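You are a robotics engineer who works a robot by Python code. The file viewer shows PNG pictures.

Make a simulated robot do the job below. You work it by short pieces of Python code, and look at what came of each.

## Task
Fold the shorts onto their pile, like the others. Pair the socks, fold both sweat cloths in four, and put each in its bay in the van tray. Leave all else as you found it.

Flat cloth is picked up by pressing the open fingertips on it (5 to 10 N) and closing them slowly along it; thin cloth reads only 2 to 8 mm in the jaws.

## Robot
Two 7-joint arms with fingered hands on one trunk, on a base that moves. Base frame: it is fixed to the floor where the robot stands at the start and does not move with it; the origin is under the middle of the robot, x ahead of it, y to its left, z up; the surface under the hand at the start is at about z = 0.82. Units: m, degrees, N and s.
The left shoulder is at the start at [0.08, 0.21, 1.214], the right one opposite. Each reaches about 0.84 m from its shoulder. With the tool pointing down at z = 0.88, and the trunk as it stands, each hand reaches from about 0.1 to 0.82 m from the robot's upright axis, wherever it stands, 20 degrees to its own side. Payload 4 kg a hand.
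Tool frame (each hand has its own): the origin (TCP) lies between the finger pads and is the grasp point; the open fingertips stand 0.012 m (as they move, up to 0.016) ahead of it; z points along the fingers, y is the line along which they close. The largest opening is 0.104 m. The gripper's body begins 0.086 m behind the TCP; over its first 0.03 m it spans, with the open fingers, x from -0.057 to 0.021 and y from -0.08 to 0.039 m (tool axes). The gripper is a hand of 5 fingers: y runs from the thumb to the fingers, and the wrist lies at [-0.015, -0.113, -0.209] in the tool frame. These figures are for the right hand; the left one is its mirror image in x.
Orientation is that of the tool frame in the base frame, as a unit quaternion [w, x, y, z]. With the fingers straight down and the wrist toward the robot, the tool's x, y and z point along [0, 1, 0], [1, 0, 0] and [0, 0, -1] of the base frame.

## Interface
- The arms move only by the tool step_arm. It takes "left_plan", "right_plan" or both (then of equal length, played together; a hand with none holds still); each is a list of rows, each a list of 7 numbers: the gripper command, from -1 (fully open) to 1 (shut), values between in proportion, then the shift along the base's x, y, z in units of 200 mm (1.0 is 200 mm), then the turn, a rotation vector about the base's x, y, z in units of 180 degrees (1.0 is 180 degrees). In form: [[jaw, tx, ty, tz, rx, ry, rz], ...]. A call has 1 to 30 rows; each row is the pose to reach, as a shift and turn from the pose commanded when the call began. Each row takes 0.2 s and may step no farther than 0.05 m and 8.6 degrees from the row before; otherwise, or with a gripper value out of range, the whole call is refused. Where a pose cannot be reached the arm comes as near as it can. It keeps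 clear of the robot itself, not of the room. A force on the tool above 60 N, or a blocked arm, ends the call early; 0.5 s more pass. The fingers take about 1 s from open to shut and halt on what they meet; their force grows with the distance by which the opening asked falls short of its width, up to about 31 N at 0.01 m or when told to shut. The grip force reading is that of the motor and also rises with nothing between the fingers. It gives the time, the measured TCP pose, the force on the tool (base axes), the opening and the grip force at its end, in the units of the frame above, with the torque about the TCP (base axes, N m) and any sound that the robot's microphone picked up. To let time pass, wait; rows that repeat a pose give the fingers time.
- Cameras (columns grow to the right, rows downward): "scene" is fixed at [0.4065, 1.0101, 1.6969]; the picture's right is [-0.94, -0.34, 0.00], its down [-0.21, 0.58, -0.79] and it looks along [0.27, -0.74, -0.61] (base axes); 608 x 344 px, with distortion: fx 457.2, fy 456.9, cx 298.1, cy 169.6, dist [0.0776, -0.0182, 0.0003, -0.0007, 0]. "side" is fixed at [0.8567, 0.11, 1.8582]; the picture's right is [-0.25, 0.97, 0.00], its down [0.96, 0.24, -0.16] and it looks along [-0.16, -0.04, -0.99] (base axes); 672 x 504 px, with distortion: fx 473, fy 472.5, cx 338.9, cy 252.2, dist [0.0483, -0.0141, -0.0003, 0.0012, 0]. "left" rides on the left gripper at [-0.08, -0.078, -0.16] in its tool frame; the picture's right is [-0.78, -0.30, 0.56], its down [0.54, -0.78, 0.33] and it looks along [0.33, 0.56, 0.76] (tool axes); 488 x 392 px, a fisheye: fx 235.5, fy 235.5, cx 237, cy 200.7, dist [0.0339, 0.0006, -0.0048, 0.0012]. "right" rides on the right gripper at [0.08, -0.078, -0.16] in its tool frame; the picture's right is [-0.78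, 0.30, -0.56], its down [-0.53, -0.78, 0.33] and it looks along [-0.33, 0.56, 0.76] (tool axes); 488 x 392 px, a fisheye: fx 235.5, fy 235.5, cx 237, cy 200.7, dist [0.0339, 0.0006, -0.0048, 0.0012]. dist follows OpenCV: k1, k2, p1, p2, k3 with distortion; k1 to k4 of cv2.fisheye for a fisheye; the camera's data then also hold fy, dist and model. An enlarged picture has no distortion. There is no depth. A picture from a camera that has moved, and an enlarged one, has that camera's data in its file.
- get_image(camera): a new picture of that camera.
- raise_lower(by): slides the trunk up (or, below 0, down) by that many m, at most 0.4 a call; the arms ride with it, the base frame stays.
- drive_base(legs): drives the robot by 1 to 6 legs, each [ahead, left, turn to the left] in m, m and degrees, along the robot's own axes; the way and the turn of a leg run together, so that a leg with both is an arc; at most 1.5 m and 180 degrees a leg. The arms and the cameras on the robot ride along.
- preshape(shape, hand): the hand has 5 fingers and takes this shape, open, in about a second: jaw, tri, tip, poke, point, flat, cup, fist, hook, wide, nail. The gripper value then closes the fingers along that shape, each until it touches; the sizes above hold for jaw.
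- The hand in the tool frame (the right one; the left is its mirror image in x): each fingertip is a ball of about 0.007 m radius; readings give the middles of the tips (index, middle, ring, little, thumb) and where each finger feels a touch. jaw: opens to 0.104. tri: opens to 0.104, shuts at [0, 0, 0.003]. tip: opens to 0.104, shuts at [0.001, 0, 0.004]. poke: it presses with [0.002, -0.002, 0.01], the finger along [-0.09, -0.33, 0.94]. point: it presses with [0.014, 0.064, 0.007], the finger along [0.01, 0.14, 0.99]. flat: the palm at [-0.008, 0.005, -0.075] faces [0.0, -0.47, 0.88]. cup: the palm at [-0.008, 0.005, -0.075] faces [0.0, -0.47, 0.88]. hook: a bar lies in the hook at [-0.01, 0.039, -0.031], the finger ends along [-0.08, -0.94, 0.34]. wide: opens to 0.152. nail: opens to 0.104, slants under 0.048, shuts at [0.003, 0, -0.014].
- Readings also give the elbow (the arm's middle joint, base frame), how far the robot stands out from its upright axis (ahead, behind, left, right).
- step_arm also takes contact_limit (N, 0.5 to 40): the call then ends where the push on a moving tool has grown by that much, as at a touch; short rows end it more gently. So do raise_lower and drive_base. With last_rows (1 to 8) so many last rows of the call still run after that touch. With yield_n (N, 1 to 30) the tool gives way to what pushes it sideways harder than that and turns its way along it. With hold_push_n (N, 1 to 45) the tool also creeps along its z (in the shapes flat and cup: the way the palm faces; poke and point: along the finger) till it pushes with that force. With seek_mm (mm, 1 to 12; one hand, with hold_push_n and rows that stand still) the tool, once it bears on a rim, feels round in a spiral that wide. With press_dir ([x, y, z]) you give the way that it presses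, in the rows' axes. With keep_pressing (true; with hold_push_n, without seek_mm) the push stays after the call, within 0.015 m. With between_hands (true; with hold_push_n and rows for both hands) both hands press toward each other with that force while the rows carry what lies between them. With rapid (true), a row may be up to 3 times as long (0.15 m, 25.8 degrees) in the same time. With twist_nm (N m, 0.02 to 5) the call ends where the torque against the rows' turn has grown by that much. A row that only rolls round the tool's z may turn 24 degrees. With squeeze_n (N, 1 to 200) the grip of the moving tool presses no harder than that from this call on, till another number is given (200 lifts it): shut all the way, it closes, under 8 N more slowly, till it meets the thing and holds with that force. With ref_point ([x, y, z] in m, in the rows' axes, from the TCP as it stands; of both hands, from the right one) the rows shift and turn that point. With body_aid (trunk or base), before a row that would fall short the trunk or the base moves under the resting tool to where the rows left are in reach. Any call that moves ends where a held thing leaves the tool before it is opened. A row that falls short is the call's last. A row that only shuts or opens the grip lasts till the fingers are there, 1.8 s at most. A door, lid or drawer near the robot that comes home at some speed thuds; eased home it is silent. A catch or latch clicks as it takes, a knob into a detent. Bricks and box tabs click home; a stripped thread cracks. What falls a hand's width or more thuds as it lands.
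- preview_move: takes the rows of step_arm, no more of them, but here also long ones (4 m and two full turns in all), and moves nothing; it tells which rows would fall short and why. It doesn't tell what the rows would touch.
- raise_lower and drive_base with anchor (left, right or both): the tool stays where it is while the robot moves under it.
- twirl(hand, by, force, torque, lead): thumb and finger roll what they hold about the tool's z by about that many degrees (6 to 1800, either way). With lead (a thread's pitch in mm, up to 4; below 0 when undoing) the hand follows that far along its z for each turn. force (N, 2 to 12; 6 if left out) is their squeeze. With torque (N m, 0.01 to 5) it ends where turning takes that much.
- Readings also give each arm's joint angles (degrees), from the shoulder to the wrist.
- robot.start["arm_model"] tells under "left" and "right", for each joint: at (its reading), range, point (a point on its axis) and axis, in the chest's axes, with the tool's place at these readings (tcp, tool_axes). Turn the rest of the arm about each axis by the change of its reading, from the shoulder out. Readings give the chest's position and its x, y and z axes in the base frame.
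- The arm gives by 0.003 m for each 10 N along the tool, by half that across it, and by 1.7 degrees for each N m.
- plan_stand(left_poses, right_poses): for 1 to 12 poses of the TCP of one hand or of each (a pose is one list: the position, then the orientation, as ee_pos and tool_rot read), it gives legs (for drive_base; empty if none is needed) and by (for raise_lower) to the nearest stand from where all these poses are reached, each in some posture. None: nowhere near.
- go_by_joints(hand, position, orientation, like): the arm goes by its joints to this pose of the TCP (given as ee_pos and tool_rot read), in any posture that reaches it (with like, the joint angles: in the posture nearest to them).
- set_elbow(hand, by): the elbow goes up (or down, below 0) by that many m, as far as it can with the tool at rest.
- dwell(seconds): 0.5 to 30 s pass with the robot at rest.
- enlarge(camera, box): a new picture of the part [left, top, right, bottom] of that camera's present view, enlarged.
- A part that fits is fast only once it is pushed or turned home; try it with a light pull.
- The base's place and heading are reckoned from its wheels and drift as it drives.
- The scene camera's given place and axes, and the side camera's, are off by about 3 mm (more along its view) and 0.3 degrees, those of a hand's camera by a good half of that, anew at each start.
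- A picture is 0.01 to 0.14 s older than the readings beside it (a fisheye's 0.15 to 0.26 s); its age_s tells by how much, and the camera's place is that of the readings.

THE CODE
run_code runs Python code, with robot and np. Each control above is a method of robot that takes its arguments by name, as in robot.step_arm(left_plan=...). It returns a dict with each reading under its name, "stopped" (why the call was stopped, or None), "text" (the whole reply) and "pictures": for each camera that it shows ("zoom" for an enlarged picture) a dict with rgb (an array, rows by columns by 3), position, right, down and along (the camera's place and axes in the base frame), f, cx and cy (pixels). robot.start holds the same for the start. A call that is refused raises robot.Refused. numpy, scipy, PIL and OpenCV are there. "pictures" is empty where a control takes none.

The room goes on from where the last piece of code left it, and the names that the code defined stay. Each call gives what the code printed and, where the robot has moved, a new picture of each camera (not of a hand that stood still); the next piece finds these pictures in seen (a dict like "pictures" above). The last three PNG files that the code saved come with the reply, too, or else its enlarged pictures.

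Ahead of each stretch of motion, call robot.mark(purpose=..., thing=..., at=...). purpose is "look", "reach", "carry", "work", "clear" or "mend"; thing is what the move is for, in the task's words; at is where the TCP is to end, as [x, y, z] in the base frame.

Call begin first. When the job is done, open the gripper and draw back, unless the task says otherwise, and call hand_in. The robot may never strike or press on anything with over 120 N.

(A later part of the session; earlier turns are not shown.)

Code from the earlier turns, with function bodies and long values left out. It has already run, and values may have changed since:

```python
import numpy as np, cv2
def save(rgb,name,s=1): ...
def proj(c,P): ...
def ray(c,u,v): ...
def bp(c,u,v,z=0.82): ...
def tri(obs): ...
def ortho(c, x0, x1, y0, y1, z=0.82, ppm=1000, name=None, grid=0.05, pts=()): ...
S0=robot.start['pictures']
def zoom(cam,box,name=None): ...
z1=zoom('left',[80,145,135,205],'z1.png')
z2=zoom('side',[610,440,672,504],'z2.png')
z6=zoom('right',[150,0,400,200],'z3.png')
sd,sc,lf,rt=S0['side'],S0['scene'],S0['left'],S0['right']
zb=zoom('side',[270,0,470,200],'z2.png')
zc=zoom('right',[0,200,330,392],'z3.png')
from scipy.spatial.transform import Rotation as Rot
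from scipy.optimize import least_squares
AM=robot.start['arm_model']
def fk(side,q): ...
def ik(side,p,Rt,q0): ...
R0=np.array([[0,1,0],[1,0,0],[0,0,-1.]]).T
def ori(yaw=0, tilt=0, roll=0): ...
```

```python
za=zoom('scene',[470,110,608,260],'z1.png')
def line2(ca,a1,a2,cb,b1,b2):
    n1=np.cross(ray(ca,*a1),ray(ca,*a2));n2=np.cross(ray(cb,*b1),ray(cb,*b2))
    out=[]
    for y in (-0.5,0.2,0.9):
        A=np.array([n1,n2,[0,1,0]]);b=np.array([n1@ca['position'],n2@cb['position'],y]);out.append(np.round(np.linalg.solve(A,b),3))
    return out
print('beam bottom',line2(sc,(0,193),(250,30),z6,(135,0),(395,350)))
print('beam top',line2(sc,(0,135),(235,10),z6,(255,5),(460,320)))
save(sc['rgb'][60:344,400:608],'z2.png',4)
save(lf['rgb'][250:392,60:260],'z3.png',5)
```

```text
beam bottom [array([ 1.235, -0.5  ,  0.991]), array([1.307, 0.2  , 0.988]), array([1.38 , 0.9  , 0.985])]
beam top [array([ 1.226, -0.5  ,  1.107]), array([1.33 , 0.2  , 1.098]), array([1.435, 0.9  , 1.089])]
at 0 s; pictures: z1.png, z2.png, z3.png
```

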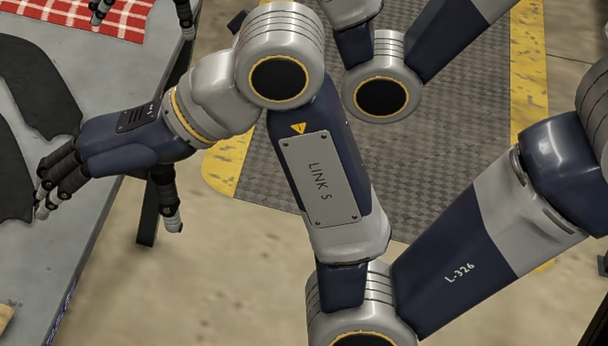

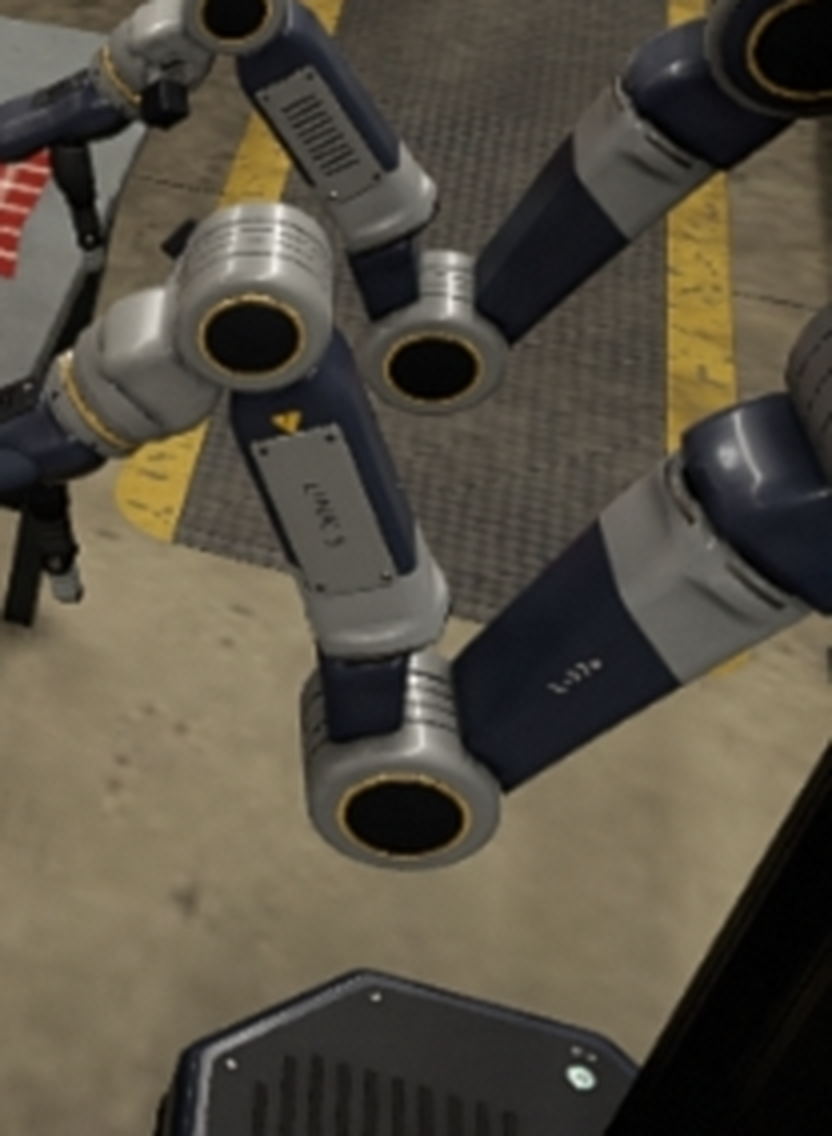

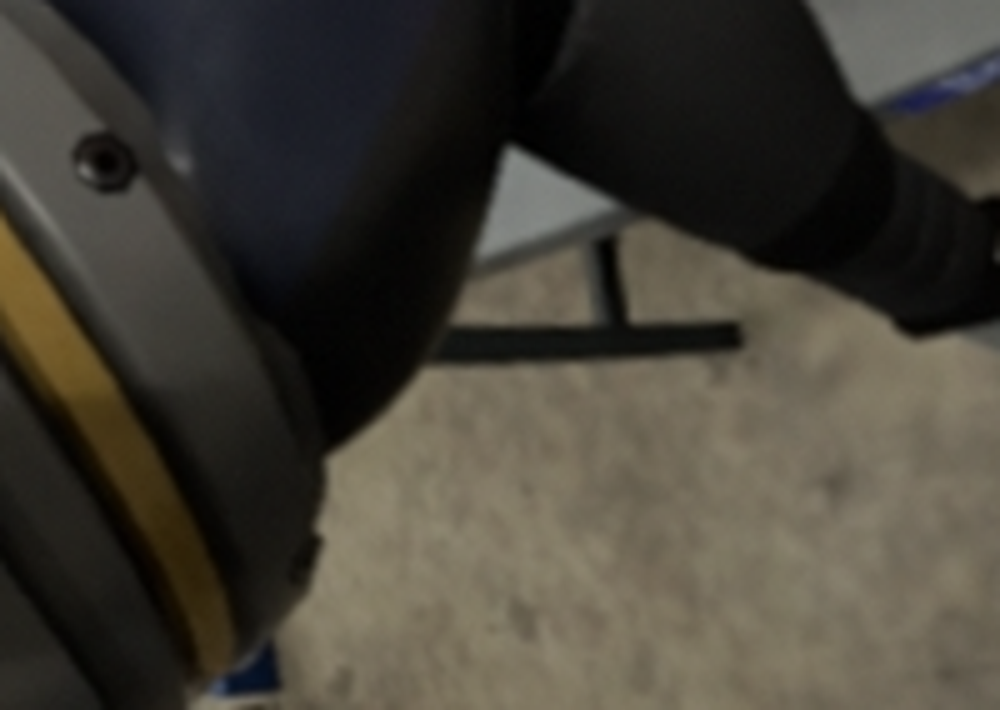

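```python
ST=robot.start
TZ=0.818
def upd(r,show=True):
    global ST
    ST=r
    if show:
        for s in ('left','right'):
            print(s,np.round(r[s+'_ee_pos'],4),'F',r[s+'_ft_force'],'gap',r[s+'_finger_gap'],'grip',r[s+'_finger_force'],'elb',np.round(r[s+'_elbow'],3),'q',np.round(r[s+'_joint angles']))
        print('t',r['time'],'base',r['robot x, y, heading'],'chest z',r['chest position'][2],'stopped',r['stopped'])
    return r
def drive_to(x,y,h,**kw):
    x0,y0,h0=ST['robot x, y, heading'];dh=h-h0
    a=np.radians(h0+dh/2);d=np.array([x-x0,y-y0])
    l=np.array([np.cos(a)*d[0]+np.sin(a)*d[1],-np.sin(a)*d[0]+np.cos(a)*d[1]])
    if abs(dh)>1e-3: l*=np.radians(dh/2)/np.sin(np.radians(dh/2))
    return upd(robot.drive_base(legs=[[float(l[0]),float(l[1]),float(dh)]],**kw))
robot.mark(purpose='reach',thing='shorts',at=[0.93,0.63,1.02])
r=drive_to(0.44,0.45,-4.3)
print(r['text'])
```

```text
left [0.9351 0.6418 1.0182] F [0.4, 0.0, -1.5] gap 0.1037 grip 0.0 elb [0.692 0.665 0.957] q [   5.   35.    0.  116.    4. -114.   -3.]
right [0.9364 0.2208 0.9739] F [0.1, 0.1, -0.5] gap 0.1038 grip 0.1 elb [0.636 0.218 0.944] q [   5.   30.   -6.  109.    2. -102.    2.]
t 4.0 base [0.44, 0.4577, -4.3] chest z 1.2131 stopped None
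time: 4.0
left_ee_pos: [0.9351, 0.6418, 1.0182]
left_tool_rot: [-0.001, 0.735, 0.679, -0.003]
left_ft_force: [0.4, 0.0, -1.5]
left_moment: [-0.06, -0.01, -0.02]
left_finger_gap: 0.1037
left_finger_force: 0.0
left_shape: jaw
left_fingertips: [[-0.0058, 0.058, 0.0026], [0.0114, 0.0585, 0.0031], [0.0283, 0.0607, 0.0006], [0.0428, 0.0578, -0.0196], [0.0005, -0.0587, 0.0015]]
left_joint angles: [5.4, 35.1, 0.3, 116.2, 3.7, -114.4, -3.1]
left_elbow: [0.6925, 0.6647, 0.957]
right_ee_pos: [0.9364, 0.2208, 0.9739]
right_tool_rot: [0.0, 0.735, 0.678, -0.001]
right_ft_force: [0.1, 0.1, -0.5]
right_moment: [0.0, 0.0, -0.02]
right_finger_gap: 0.1038
right_finger_force: 0.1
right_shape: jaw
right_fingertips: [[0.0061, 0.0582, 0.0034], [-0.0107, 0.0584, 0.0037], [-0.0283, 0.0592, 0.0], [-0.0433, 0.0575, -0.0196], [0.0, -0.0583, 0.0018]]
right_joint angles: [4.8, 30.5, -5.6, 108.7, 2.3, -102.0, 2.2]
right_elbow: [0.6358, 0.2182, 0.9441]
trunk travel left (down, up): [-0.589, 0.251]
robot x, y, heading: [0.44, 0.4577, -4.3]
stands out: [0.588, 0.27, 0.286, 0.279]
chest position: [0.4442, 0.4574, 1.2131]
chest axes: [[0.9968, -0.0796, -0.0029], [0.0796, 0.9968, -0.0004], [0.0029, 0.0002, 1.0]]
at 4 s; pictures: scene, right, left, side
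```

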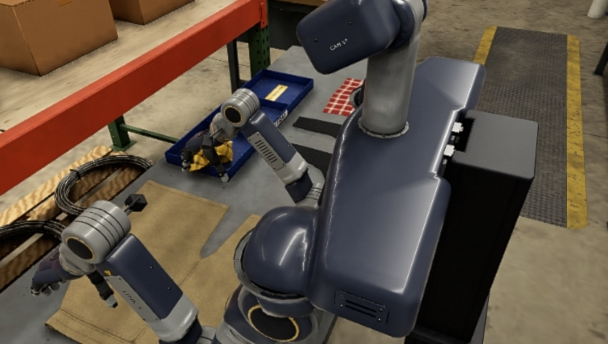

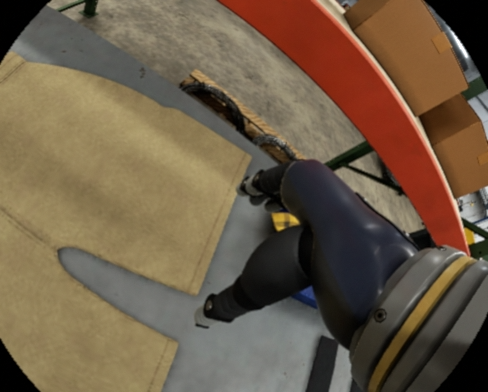

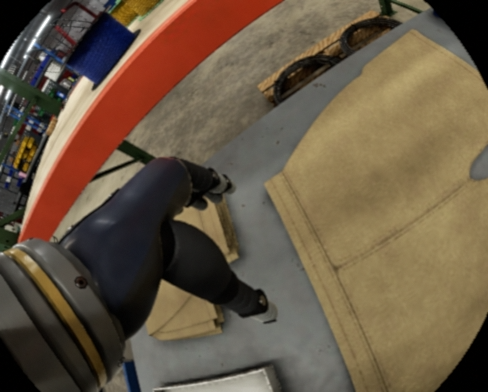

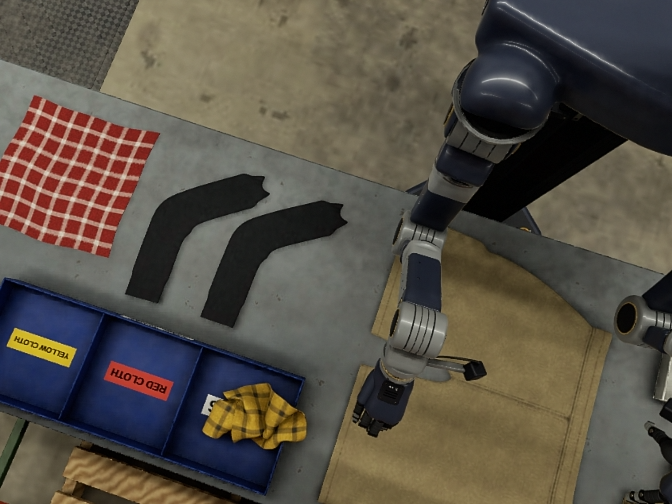

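```python
L1=seen['left'];R1=seen['right']
ortho(L1,0.6,1.35,0.1,1.2,z=0.822,name='o1.png',ppm=1200)
ortho(R1,0.6,1.35,-0.2,0.8,z=0.822,name='o2.png',ppm=1200)
zp=zoom('left',[120,180,290,350],'z1.png')
```

```text
at 4 s; pictures: o1.png, o2.png, z1.png
```

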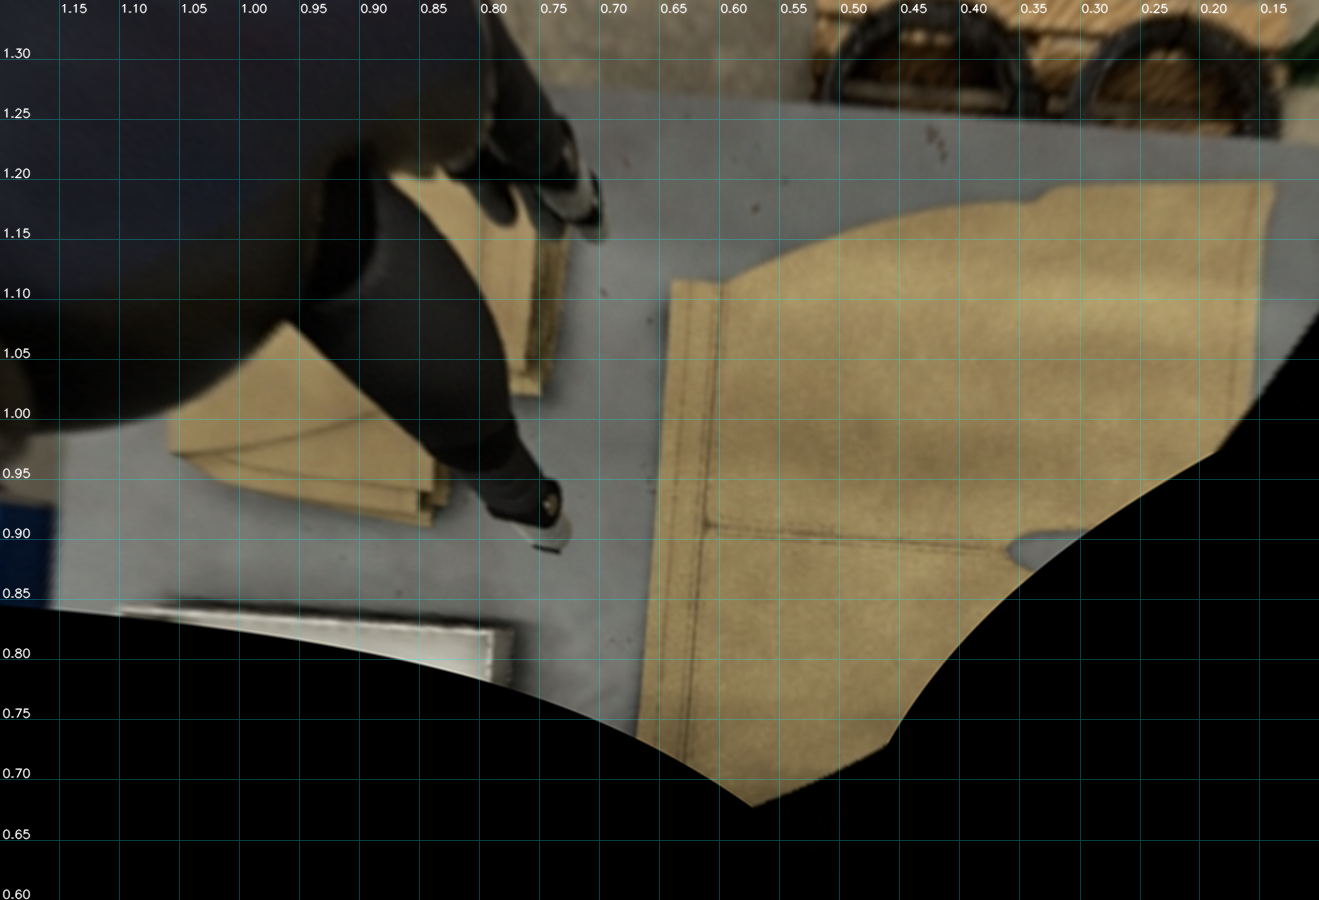

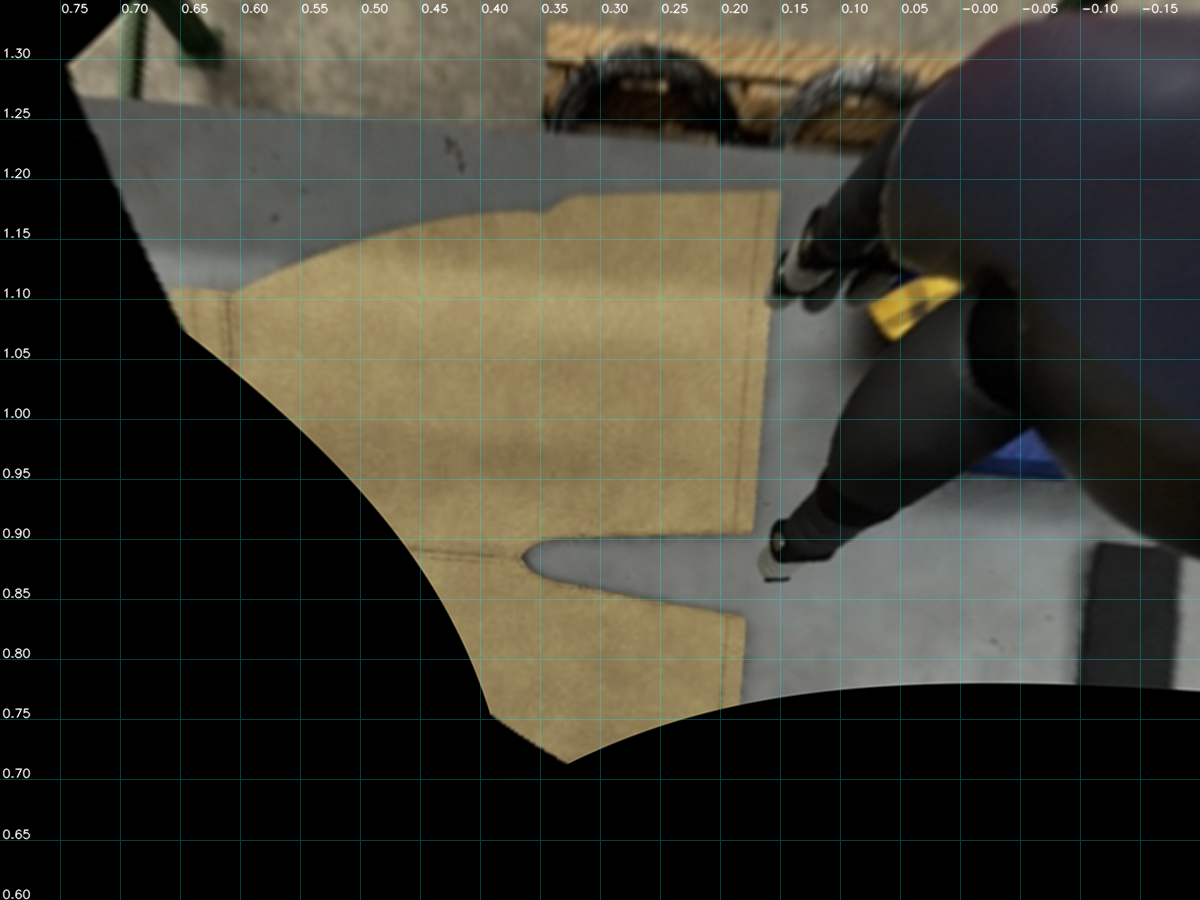

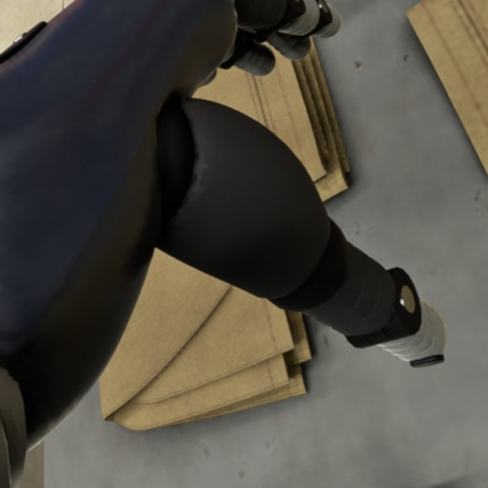

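```python
from scipy.interpolate import PchipInterpolator
JAW={'left':-1.,'right':-1.}
def g2j(g): return float(np.clip(1-2*g/0.104,-1,1))
def pose(s):
    q=ST[s+'_tool_rot'];return np.array(ST[s+'_ee_pos'],float),Rot.from_quat([q[1],q[2],q[3],q[0]]).as_matrix()
def make_rows(wp,v=0.035,w=6.5,nmin=2,ease=True):
    # wp: {side:[(p,R or None,jaw or None),...]}, same count for both hands
    D={}
    for s,l in wp.items():
        p0,Rc=pose(s);P=[np.zeros(3)];V=[np.zeros(3)];J=[JAW[s]];Rl=Rc
        for p,R,j in l:
            P.append(P[-1] if p is None else np.asarray(p,float)-p0)
            Rl=Rl if R is None else R
            V.append(Rot.from_matrix(Rl@Rc.T).as_rotvec());J.append(J[-1] if j is None else j)
        D[s]=np.c_[J,P,V]
    seg=np.max([np.maximum(np.linalg.norm(np.diff(d[:,1:4],axis=0),axis=1)/v,np.degrees(np.linalg.norm(np.diff(d[:,4:],axis=0),axis=1))/w) for d in D.values()],axis=0)
    seg=np.maximum(seg,0.5);T=np.r_[0,np.cumsum(seg)]
    F={s:PchipInterpolator(T,d) for s,d in D.items()}
    n=max(nmin,int(np.ceil(T[-1]+(1.5 if ease else 0))))
    while True:
        wt=np.ones(n)
        if ease and n>=4: wt[0]=.55;wt[-1]=.35;wt[-2]=.75
        t=np.cumsum(wt)/wt.sum()*T[-1];ok=True;out={}
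        for s in D:
            a=F[s](np.minimum(t,T[-1]));b=np.r_[[np.zeros(7)],a]
            dr=np.degrees((Rot.from_rotvec(b[1:,4:])*Rot.from_rotvec(b[:-1,4:]).inv()).magnitude())
            if np.linalg.norm(np.diff(b[:,1:4],axis=0),axis=1).max()>0.049 or dr.max()>8.4: ok=False
            out[s+'_plan']=np.c_[np.clip(a[:,0],-1,1),a[:,1:4]/0.2,a[:,4:]/np.pi].tolist()
        if ok: return out
        n+=1
def run_rows(rows,show=True,**kw):
    r=robot.step_arm(**rows,**kw)
    for k,v in rows.items(): JAW[k[:-5]]=v[-1][0]
    return upd(r,show)
def move(wp,v=0.035,w=6.5,nmin=2,ease=True,check=True,show=True,**kw):
    rows=make_rows(wp,v,w,nmin,ease)
    n=len(next(iter(rows.values())));assert n<=30,n
    if check:
        t=robot.preview_move(**rows)['text']
        if 'short' in t and 'no row' not in t.lower() and 'none' not in t.lower(): print('PREVIEW',t);raise RuntimeError('falls short')
    return run_rows(rows,show,**kw)
def pv(wp,**kw):
    rows=make_rows(wp,**kw);print(len(next(iter(rows.values()))),'rows');r=robot.preview_move(**rows);print({k:v for k,v in r.items() if k!='pictures'})
HD=-4.3
U=np.array([np.cos(np.radians(HD)),np.sin(np.radians(HD)),0]);V=np.array([-U[1],U[0],0]);Z=np.array([0,0,1.])
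gL=np.array([1.076,0.614,0.842]);gR=np.array([1.154,0.186,0.842])
j40=g2j(0.04)
wp={'left':[(gL+Z*.05-U*.01,ori(HD),j40),(gL,None,None)],'right':[(gR+Z*.05-U*.01,ori(HD),j40),(gR,None,None)]}
pv(wp)
```

```text
10 rows
{'stopped': None, 'text': 'every row is in reach\nleft fingertips at the last pose, as now bent (base frame): [[1.131, 0.603, 0.84], [1.134, 0.62, 0.84], [1.136, 0.637, 0.844], [1.134, 0.652, 0.863], [1.015, 0.618, 0.841]]\nright fingertips at the last pose, as now bent (base frame): [[1.21, 0.188, 0.839], [1.21, 0.171, 0.838], [1.209, 0.154, 0.842], [1.205, 0.139, 0.861], [1.093, 0.191, 0.84]]', 'every row is in reach': '', 'left fingertips at the last pose, as now bent (base frame)': [[1.131, 0.603, 0.84], [1.134, 0.62, 0.84], [1.136, 0.637, 0.844], [1.134, 0.652, 0.863], [1.015, 0.618, 0.841]], 'right fingertips at the last pose, as now bent (base frame)': [[1.21, 0.188, 0.839], [1.21, 0.171, 0.838], [1.209, 0.154, 0.842], [1.205, 0.139, 0.861], [1.093, 0.191, 0.84]]}
at 4 s; pictures: scene, side
```

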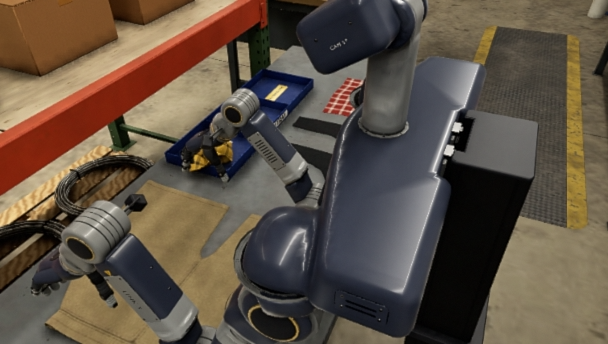

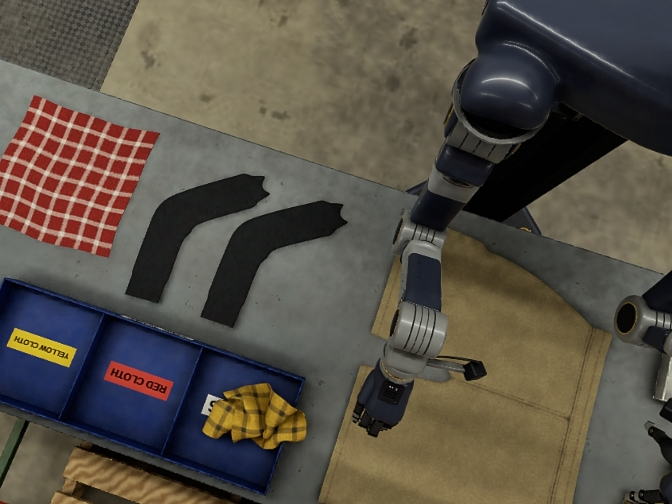

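```python
def move(wp,v=0.035,w=6.5,nmin=2,ease=True,check=True,show=True,**kw):
    rows=make_rows(wp,v,w,nmin,ease)
    n=len(next(iter(rows.values())));assert n<=30,n
    if check:
        t=robot.preview_move(**rows)['text']
        if not t.startswith('every row is in reach'): print('PREVIEW',t);raise RuntimeError('falls short')
    return run_rows(rows,show,**kw)
def tips(s):
    p,R=pose(s);return p+np.array(ST[s+'_fingertips'])@R.T
robot.mark(purpose='reach',thing='shorts',at=gL.tolist())
r=move(wp)
print(np.round(tips('left'),3));print(np.round(tips('right'),3))
ortho(r['pictures']['left'],0.95,1.25,0.45,0.8,z=0.822,name='o1.png',ppm=2000,pts=tips('left'))
ortho(r['pictures']['right'],1.0,1.3,0.05,0.4,z=0.822,name='o2.png',ppm=2000,pts=tips('right'))
```

```text
left [1.0746 0.6139 0.8435] F [0.5, -0.7, -1.0] gap 0.0382 grip 0.2 elb [0.679 0.658 0.947] q [  2.  32.  -1.  75.   1. -70.  -0.]
right [1.153  0.186  0.8409] F [0.0, 0.0, -0.6] gap 0.039 grip 0.0 elb [0.738 0.208 1.027] q [  3.  55.  -4.  36.   4. -54.  -1.]
t 7.1 base [0.44, 0.4577, -4.3] chest z 1.215 stopped None
[[1.101 0.607 0.839]
 [1.102 0.624 0.84 ]
 [1.104 0.639 0.844]
 [1.107 0.654 0.856]
 [1.047 0.617 0.841]]
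[[1.18  0.19  0.837]
 [1.179 0.173 0.837]
 [1.178 0.157 0.841]
 [1.18  0.14  0.853]
 [1.125 0.189 0.838]]
Traceback (most recent call last):
  File "code12", line 14, in <module>
    ortho(r['pictures']['left'],0.95,1.25,0.45,0.8,z=0.822,name='o1.png',ppm=2000,pts=tips('left'))
          ~~~~~~~~~~~~~^^^^^^^^
KeyError: 'left'
at 7 s; pictures: scene, right, left, side
```

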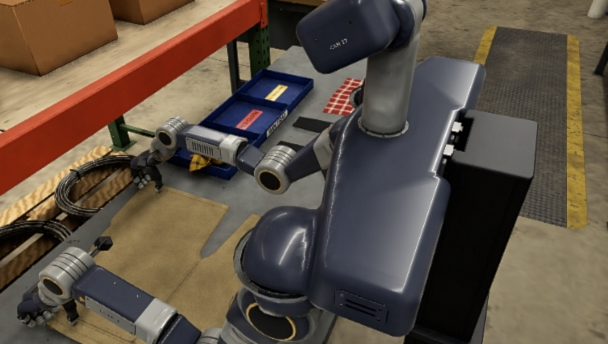

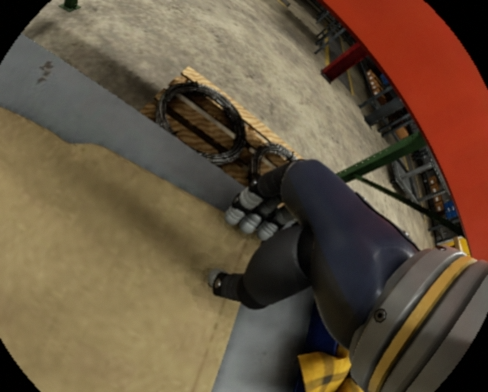

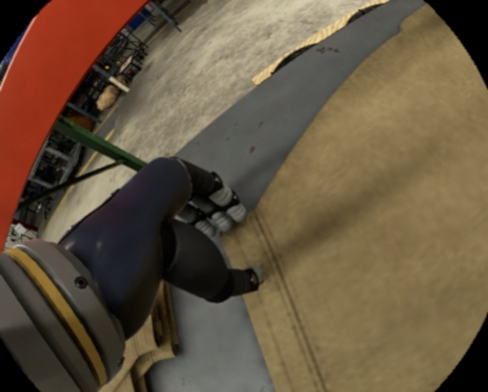

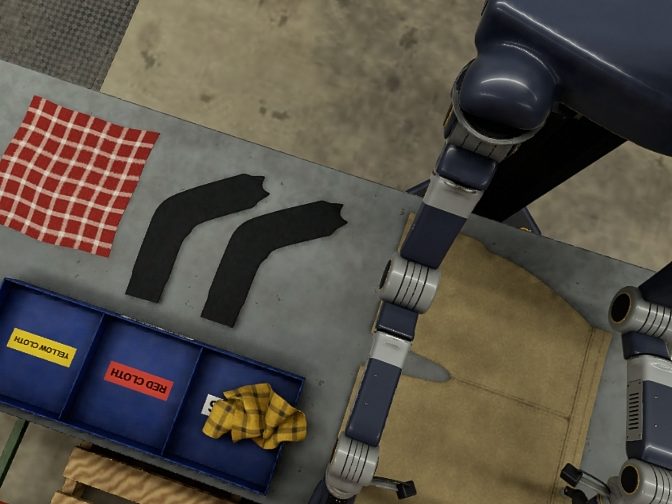

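```python
def img(cam): return robot.get_image(camera=cam)['pictures'][cam]
ortho(seen['left'],0.95,1.25,0.45,0.8,z=0.823,name='o1.png',ppm=2000,pts=tips('left'))
ortho(seen['right'],1.0,1.3,0.05,0.4,z=0.823,name='o2.png',ppm=2000,pts=tips('right'))
zp=zoom('left',[160,160,320,320],'z1.png')
```

```text
at 7 s; pictures: o1.png, o2.png, z1.png
```

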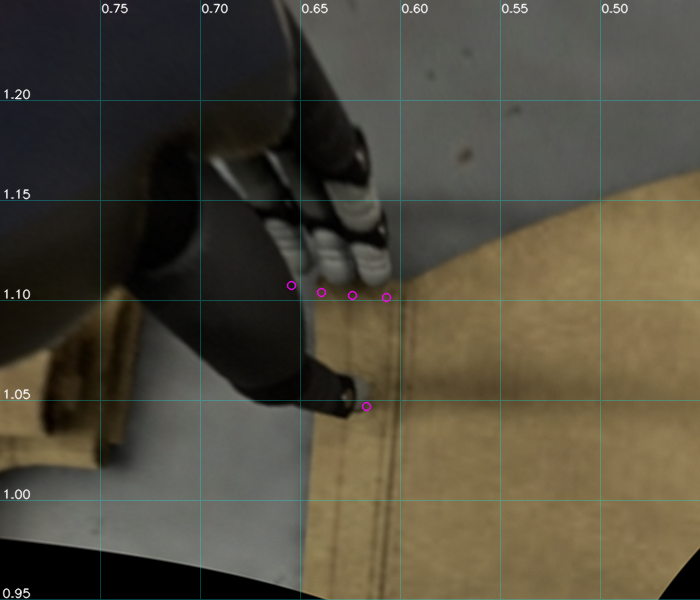

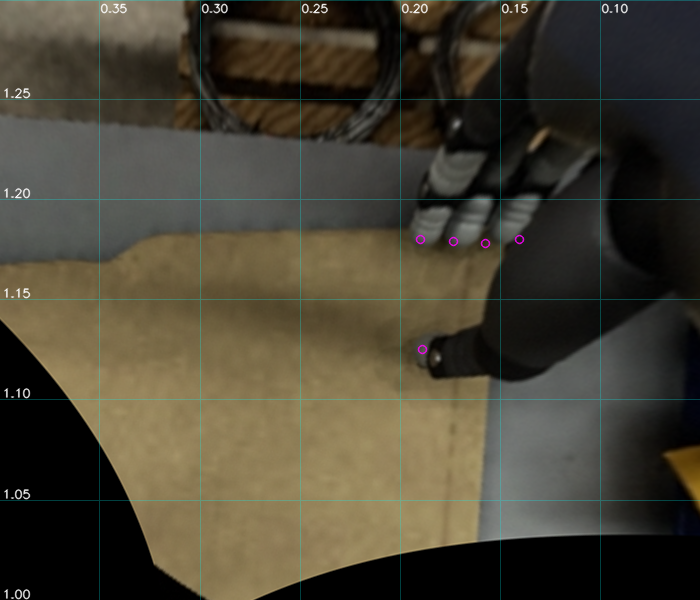

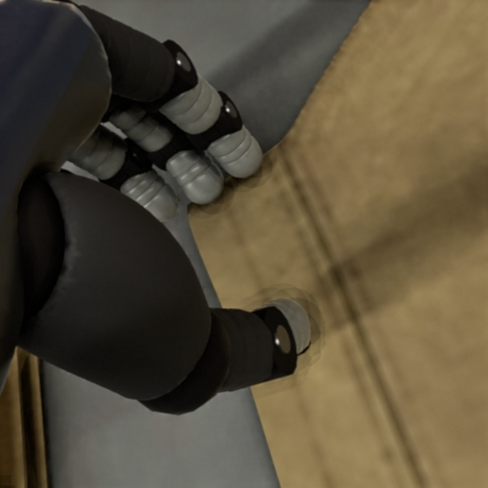

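```python
def pinch(sides,push=7,shift=None,npress=5,nclose=7,down=0.0,**kw):
    rows={}
    for s in sides:
        j0=JAW[s];sh=np.zeros(3) if shift is None else np.asarray(shift[s] if isinstance(shift,dict) else shift,float)
        l=[[j0,0,0,-down*min(1,(i+1)/2)/0.2,0,0,0] for i in range(npress)]
        for i in range(nclose):
            f=(i+1)/nclose;l.append([j0+(1-j0)*f,*(sh*f/0.2-Z*down/0.2),0,0,0])
        l.append(list(l[-1]))
        rows[s+'_plan']=[[float(x) for x in q] for q in l]
    return run_rows(rows,hold_push_n=push,**kw)
robot.mark(purpose='work',thing='shorts',at=(gL-Z*.008).tolist())
r=pinch(['left','right'],7,shift=-U*0.012,down=0.004)
print(r['text'])
zoom('left',[160,160,320,320],'z1.png');zoom('right',[160,160,320,320],'z2.png');
```

```text
left [1.0636 0.6124 0.8321] F [0.9, -2.5, 6.3] gap 0.0102 grip 31.2 elb [0.664 0.659 0.944] q [  2.  29.  -1.  77.   1. -68.  -1.]
right [1.142  0.1884 0.8333] F [0.9, 1.0, 7.5] gap 0.0093 grip 30.8 elb [0.726 0.212 1.016] q [  4.  52.  -4.  39.   4. -54.  -2.]
t 10.2 base [0.44, 0.4577, -4.3] chest z 1.2135 stopped None
time: 10.2
left_ee_pos: [1.0636, 0.6124, 0.8321]
left_tool_rot: [0.006, 0.733, 0.68, 0.004]
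left_ft_force: [0.9, -2.5, 6.3]
left_moment: [-0.01, -0.1, -0.04]
left_finger_gap: 0.0102
left_finger_force: 31.2
left_shape: jaw
left_fingertips: [[-0.0018, 0.0146, 0.005], [0.0122, 0.0096, 0.0014], [0.0267, 0.007, -0.0004], [0.042, 0.0099, -0.0113], [-0.0028, -0.0003, -0.0018]]
left_joint angles: [2.3, 28.9, -1.4, 76.8, 1.1, -67.8, -0.6]
left_elbow: [0.6639, 0.6593, 0.9436]
right_ee_pos: [1.142, 0.1884, 0.8333]
right_tool_rot: [0.003, 0.732, 0.682, 0.005]
right_ft_force: [0.9, 1.0, 7.5]
right_moment: [0.06, -0.09, 0.03]
right_finger_gap: 0.0093
right_finger_force: 30.8
right_shape: jaw
right_fingertips: [[0.0048, 0.0141, 0.0039], [-0.0116, 0.0126, 0.0047], [-0.0267, 0.0061, -0.0004], [-0.0427, 0.0092, -0.0115], [0.0032, 0.0001, -0.0011]]
right_joint angles: [3.5, 52.4, -4.1, 39.0, 4.5, -53.7, -1.7]
right_elbow: [0.7264, 0.2125, 1.016]
left joints allow a turn about the tool's z of: [100.0, -110.0]
right joints allow a turn about the tool's z of: [60.0, -40.0]
trunk travel left (down, up): [-0.589, 0.251]
robot x, y, heading: [0.44, 0.4577, -4.3]
stands out: [0.775, 0.27, 0.277, 0.279]
chest position: [0.4426, 0.4567, 1.2135]
chest axes: [[0.9968, -0.0797, -0.0014], [0.0797, 0.9968, 0.0003], [0.0014, -0.0004, 1.0]]
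at 10 s; pictures: scene, right, left, side, z1.png, z2.png
```

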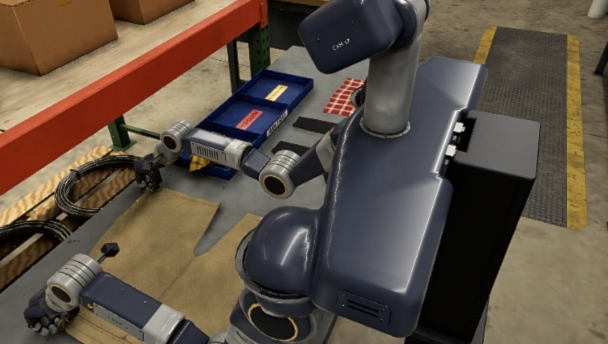

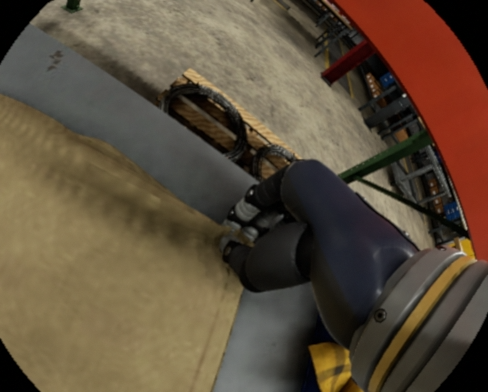

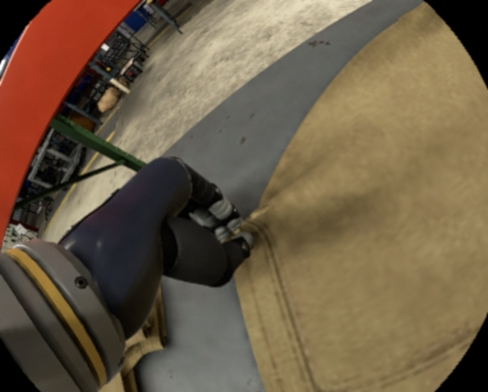

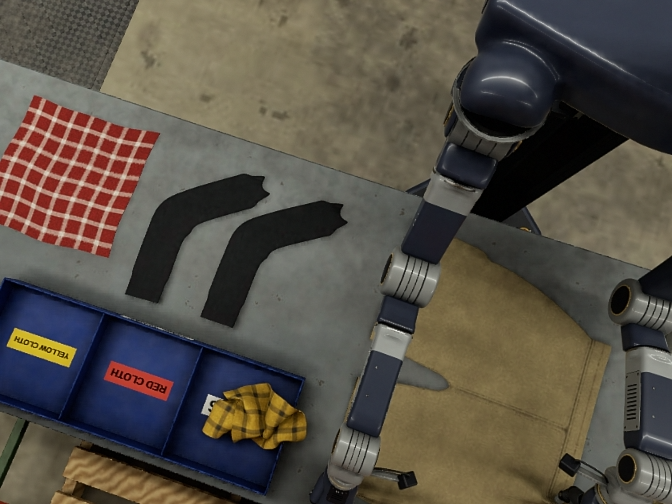

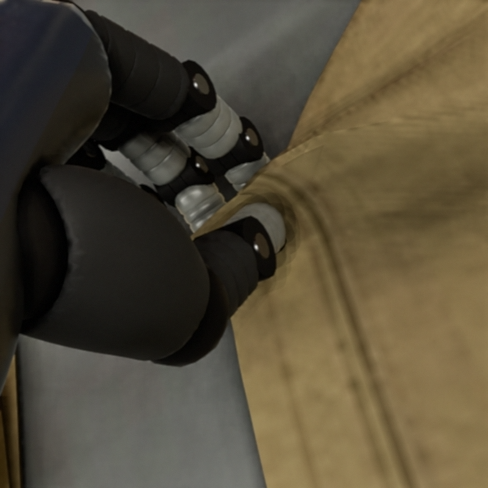

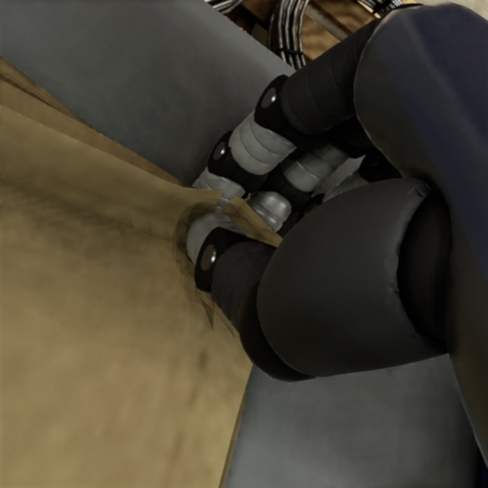

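```python
ortho(seen['side'],0.5,1.2,0.05,0.8,z=0.822,name='o1.png',ppm=1300)
ortho(seen['left'],0.75,1.25,0.1,0.8,z=0.823,name='o2.png',ppm=1300,pts=tips('left'))
ortho(seen['scene'],0.6,1.25,0.05,0.75,z=0.823,name='o3.png',ppm=1300,pts=tips('right'))
```

```text
at 10 s; pictures: o1.png, o2.png, o3.png
```

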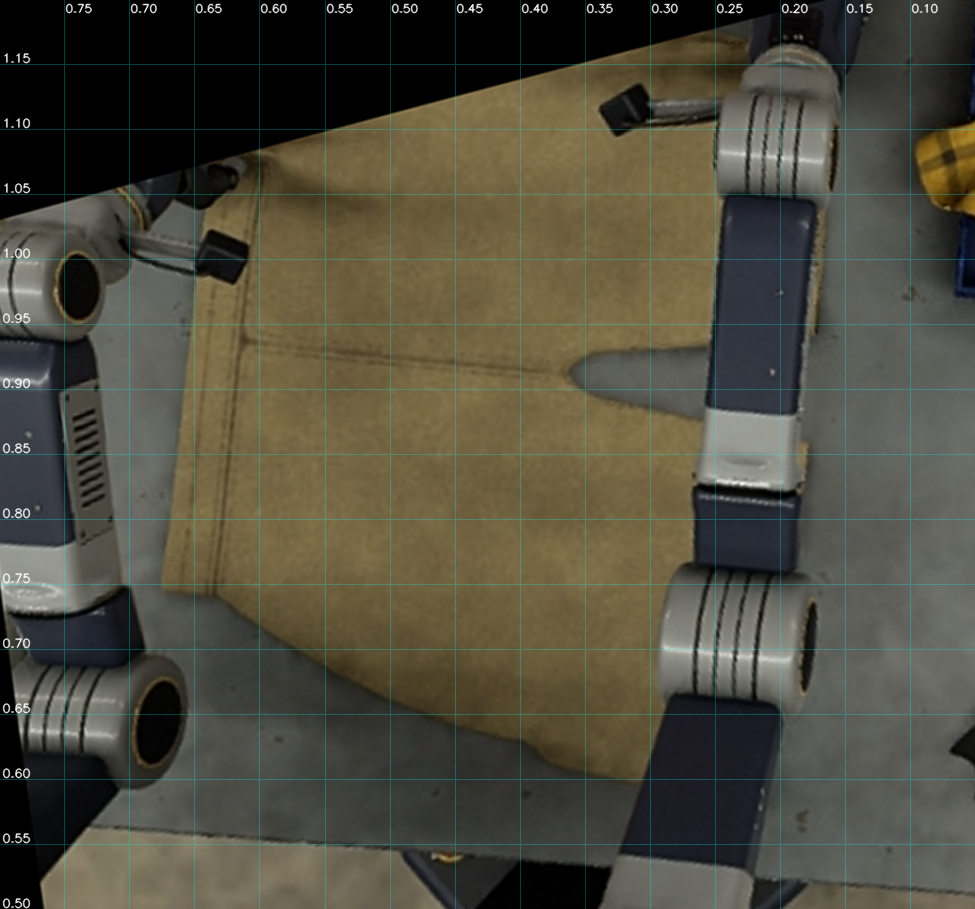

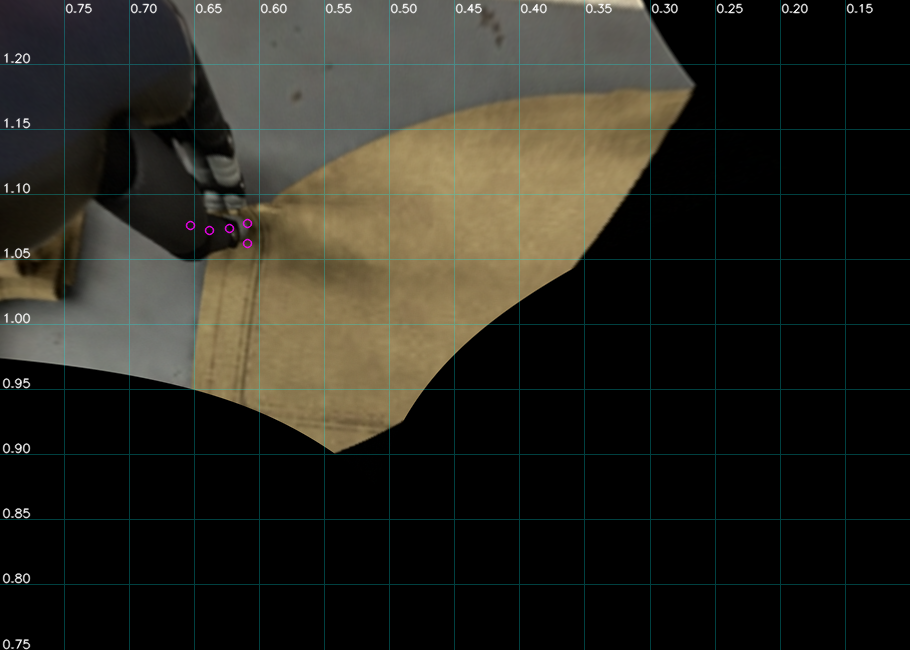

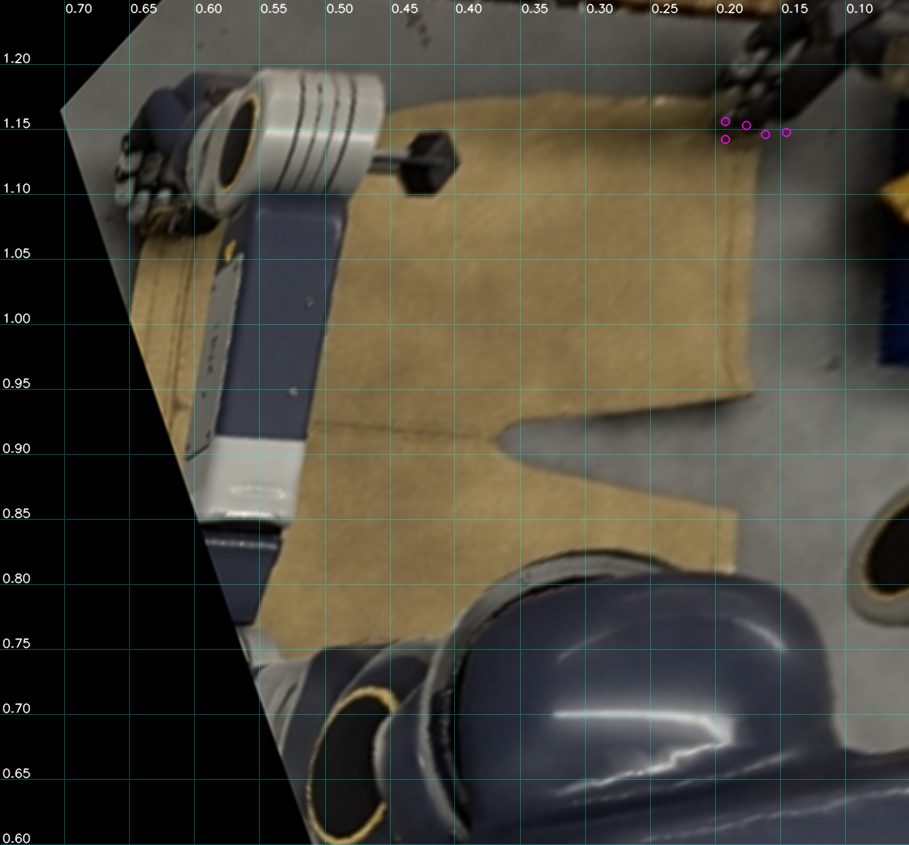

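```python
C0=np.array([0.907,0.362,0.]);ang=np.radians(-5.2)
U2=np.array([np.cos(ang),np.sin(ang),0]);V2=np.array([-U2[1],U2[0],0])
def sc_(a,b,z): return C0+a*U2+b*V2+Z*z
pL,pR=pose('left')[0],pose('right')[0]
aL,bL=(pL-C0)@U2,(pL-C0)@V2;aR,bR=(pR-C0)@U2,(pR-C0)@V2
print(aL,bL,aR,bR)
for side,x,y,z,tl in [('right',.54,-.25,1.03,15),('right',.45,-.245,.97,22),('right',.39,-.24,.85,27),('left',.55,.19,.92,15),('left',.52,.19,.85,27)]:
    q,e,er,pts=ik(side,np.array([x,y,z-1.214]),ori(0,tl),np.array(ST[side+'_joint angles']))
    print(side,x,z,tl,np.round(q),round(e,4),round(er,1),'elbow',np.round(pts[3]+[0,0,1.214],3))
robot.mark(purpose='work',thing='shorts',at=sc_(0.09,bL,0.915).tolist())
wp={'left':[(sc_(aL-0.004,bL-.002,0.858),ori(HD,2),1),(sc_(0.112,bL-.003,0.893),ori(HD,8),1),(sc_(0.09,bL-.003,0.918),ori(HD,15),1)],
    'right':[(sc_(aR-0.008,bR+.002,0.875),ori(HD,2),1),(sc_(0.185,bR+.003,0.975),ori(HD,8),1),(sc_(0.09,bR+.003,1.03),ori(HD,15),1)]}
r=move(wp,v=0.028)
```

```text
0.13326109874173686 0.26356251547241144 0.24976664959708755 -0.1515868752532541
right 0.54 1.03 15 [ 11.  32.  -1. 112.   8. -92.  -6.] 0.0 0.0 elbow [ 0.217 -0.238  0.949]
right 0.45 0.97 22 [ 11.  -1.   4. 130.  13. -72. -12.] 0.0 0.0 elbow [ 0.056 -0.204  0.914]
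right 0.39 0.85 27 [ -4. -34.  14. 121.  23. -25. -18.] 0.0 0.0 elbow [-0.104 -0.219  0.975]
left 0.55 0.92 15 [  1.  16.  -2. 105.  -1. -69.   1.] 0.0 0.0 elbow [0.14  0.212 0.92 ]
left 0.52 0.85 27 [  2.  -5.  -3. 104.  -2. -35.   2.] 0.0 0.0 elbow [0.031 0.21  0.917]
left [1.0208 0.6146 0.9122] F [-1.3, 0.2, 0.2] gap 0.0025 grip 30.9 elb [0.61  0.658 0.922] q [  2.  17.  -1. 103.   1. -69.  -1.]
right [0.9819 0.2054 1.0236] F [0.7, 0.6, -0.3] gap 0.0026 grip 30.9 elb [0.652 0.214 0.951] q [  5.  33.  -4. 109.   3. -91.   0.]
t 13.3 base [0.44, 0.4577, -4.3] chest z 1.2138 stopped None
at 13 s; pictures: scene, right, left, side
```

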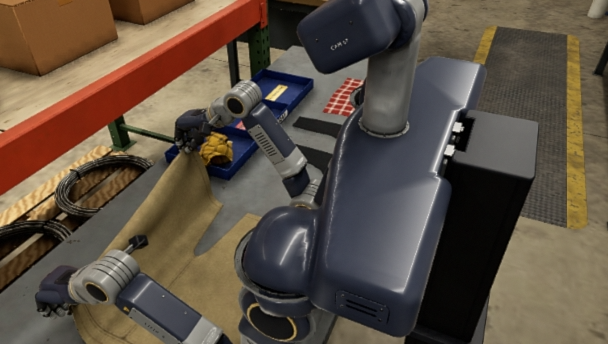

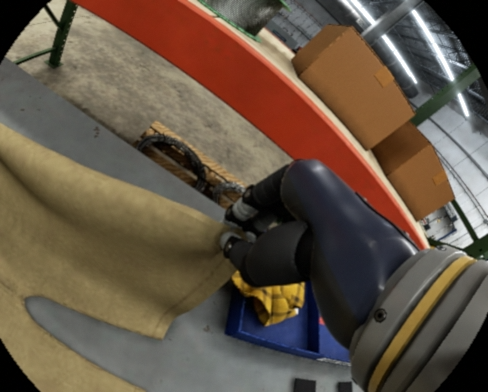

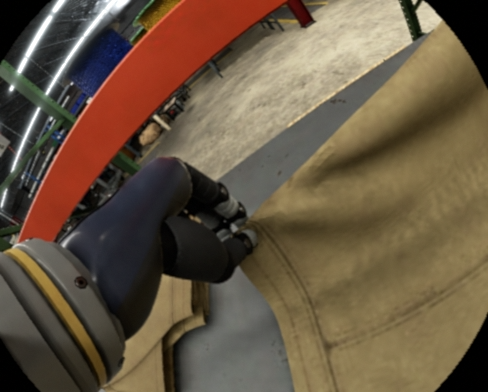

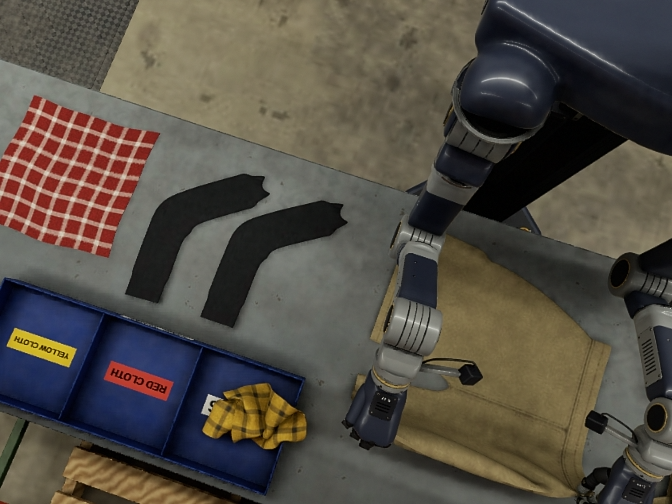

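```python
robot.mark(purpose='work',thing='shorts',at=sc_(-0.09,bL,0.912).tolist())
r=upd(robot.drive_base(legs=[[-0.18,0.003,0]]))
```

```text
left [0.8436 0.6314 0.9133] F [-0.1, -1.0, 0.1] gap 0.0026 grip 30.9 elb [0.431 0.674 0.92 ] q [  2.  18.  -1. 103.   1. -69.  -1.]
right [0.8065 0.2228 1.0232] F [-0.5, 0.2, -0.5] gap 0.0026 grip 31.3 elb [0.472 0.23  0.95 ] q [  5.  33.  -4. 109.   3. -90.   0.]
t 15.4 base [0.2641, 0.4709, -4.6] chest z 1.213 stopped None
at 15 s; pictures: scene, right, left, side
```

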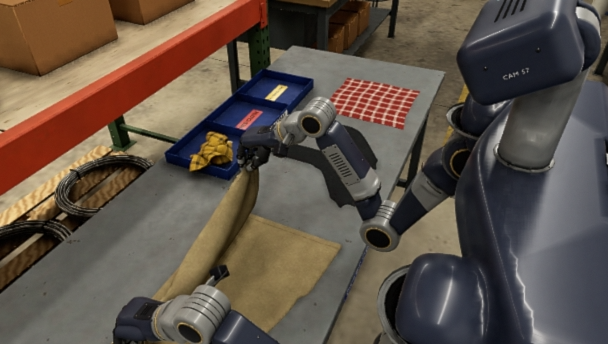

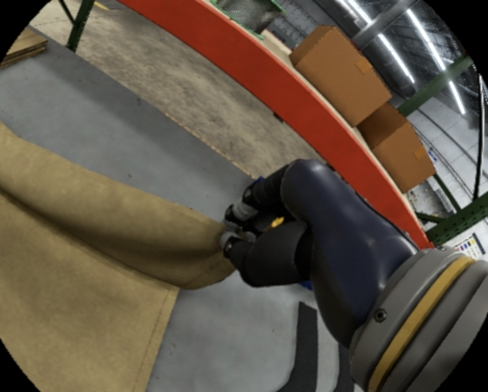

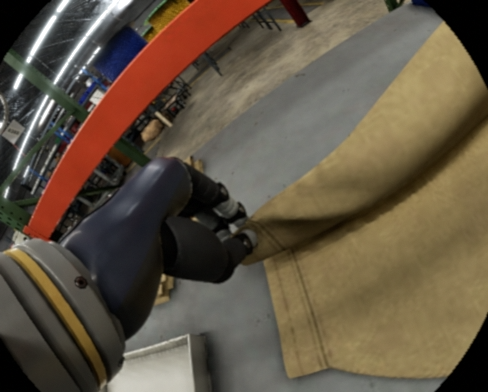

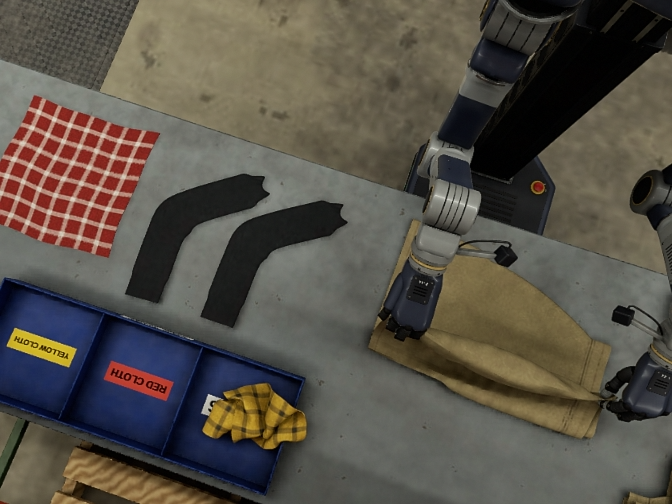

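```python
ortho(seen['side'],0.5,1.05,0.05,0.8,z=0.822,name='o1.png',ppm=1300)
ortho(seen['left'],0.55,1.05,0.3,0.9,z=0.823,name='o2.png',ppm=1300,pts=tips('left'))
ortho(seen['right'],0.55,1.05,0.05,0.65,z=0.823,name='o3.png',ppm=1300,pts=tips('right'))
```

```text
at 15 s; pictures: o1.png, o2.png, o3.png
```

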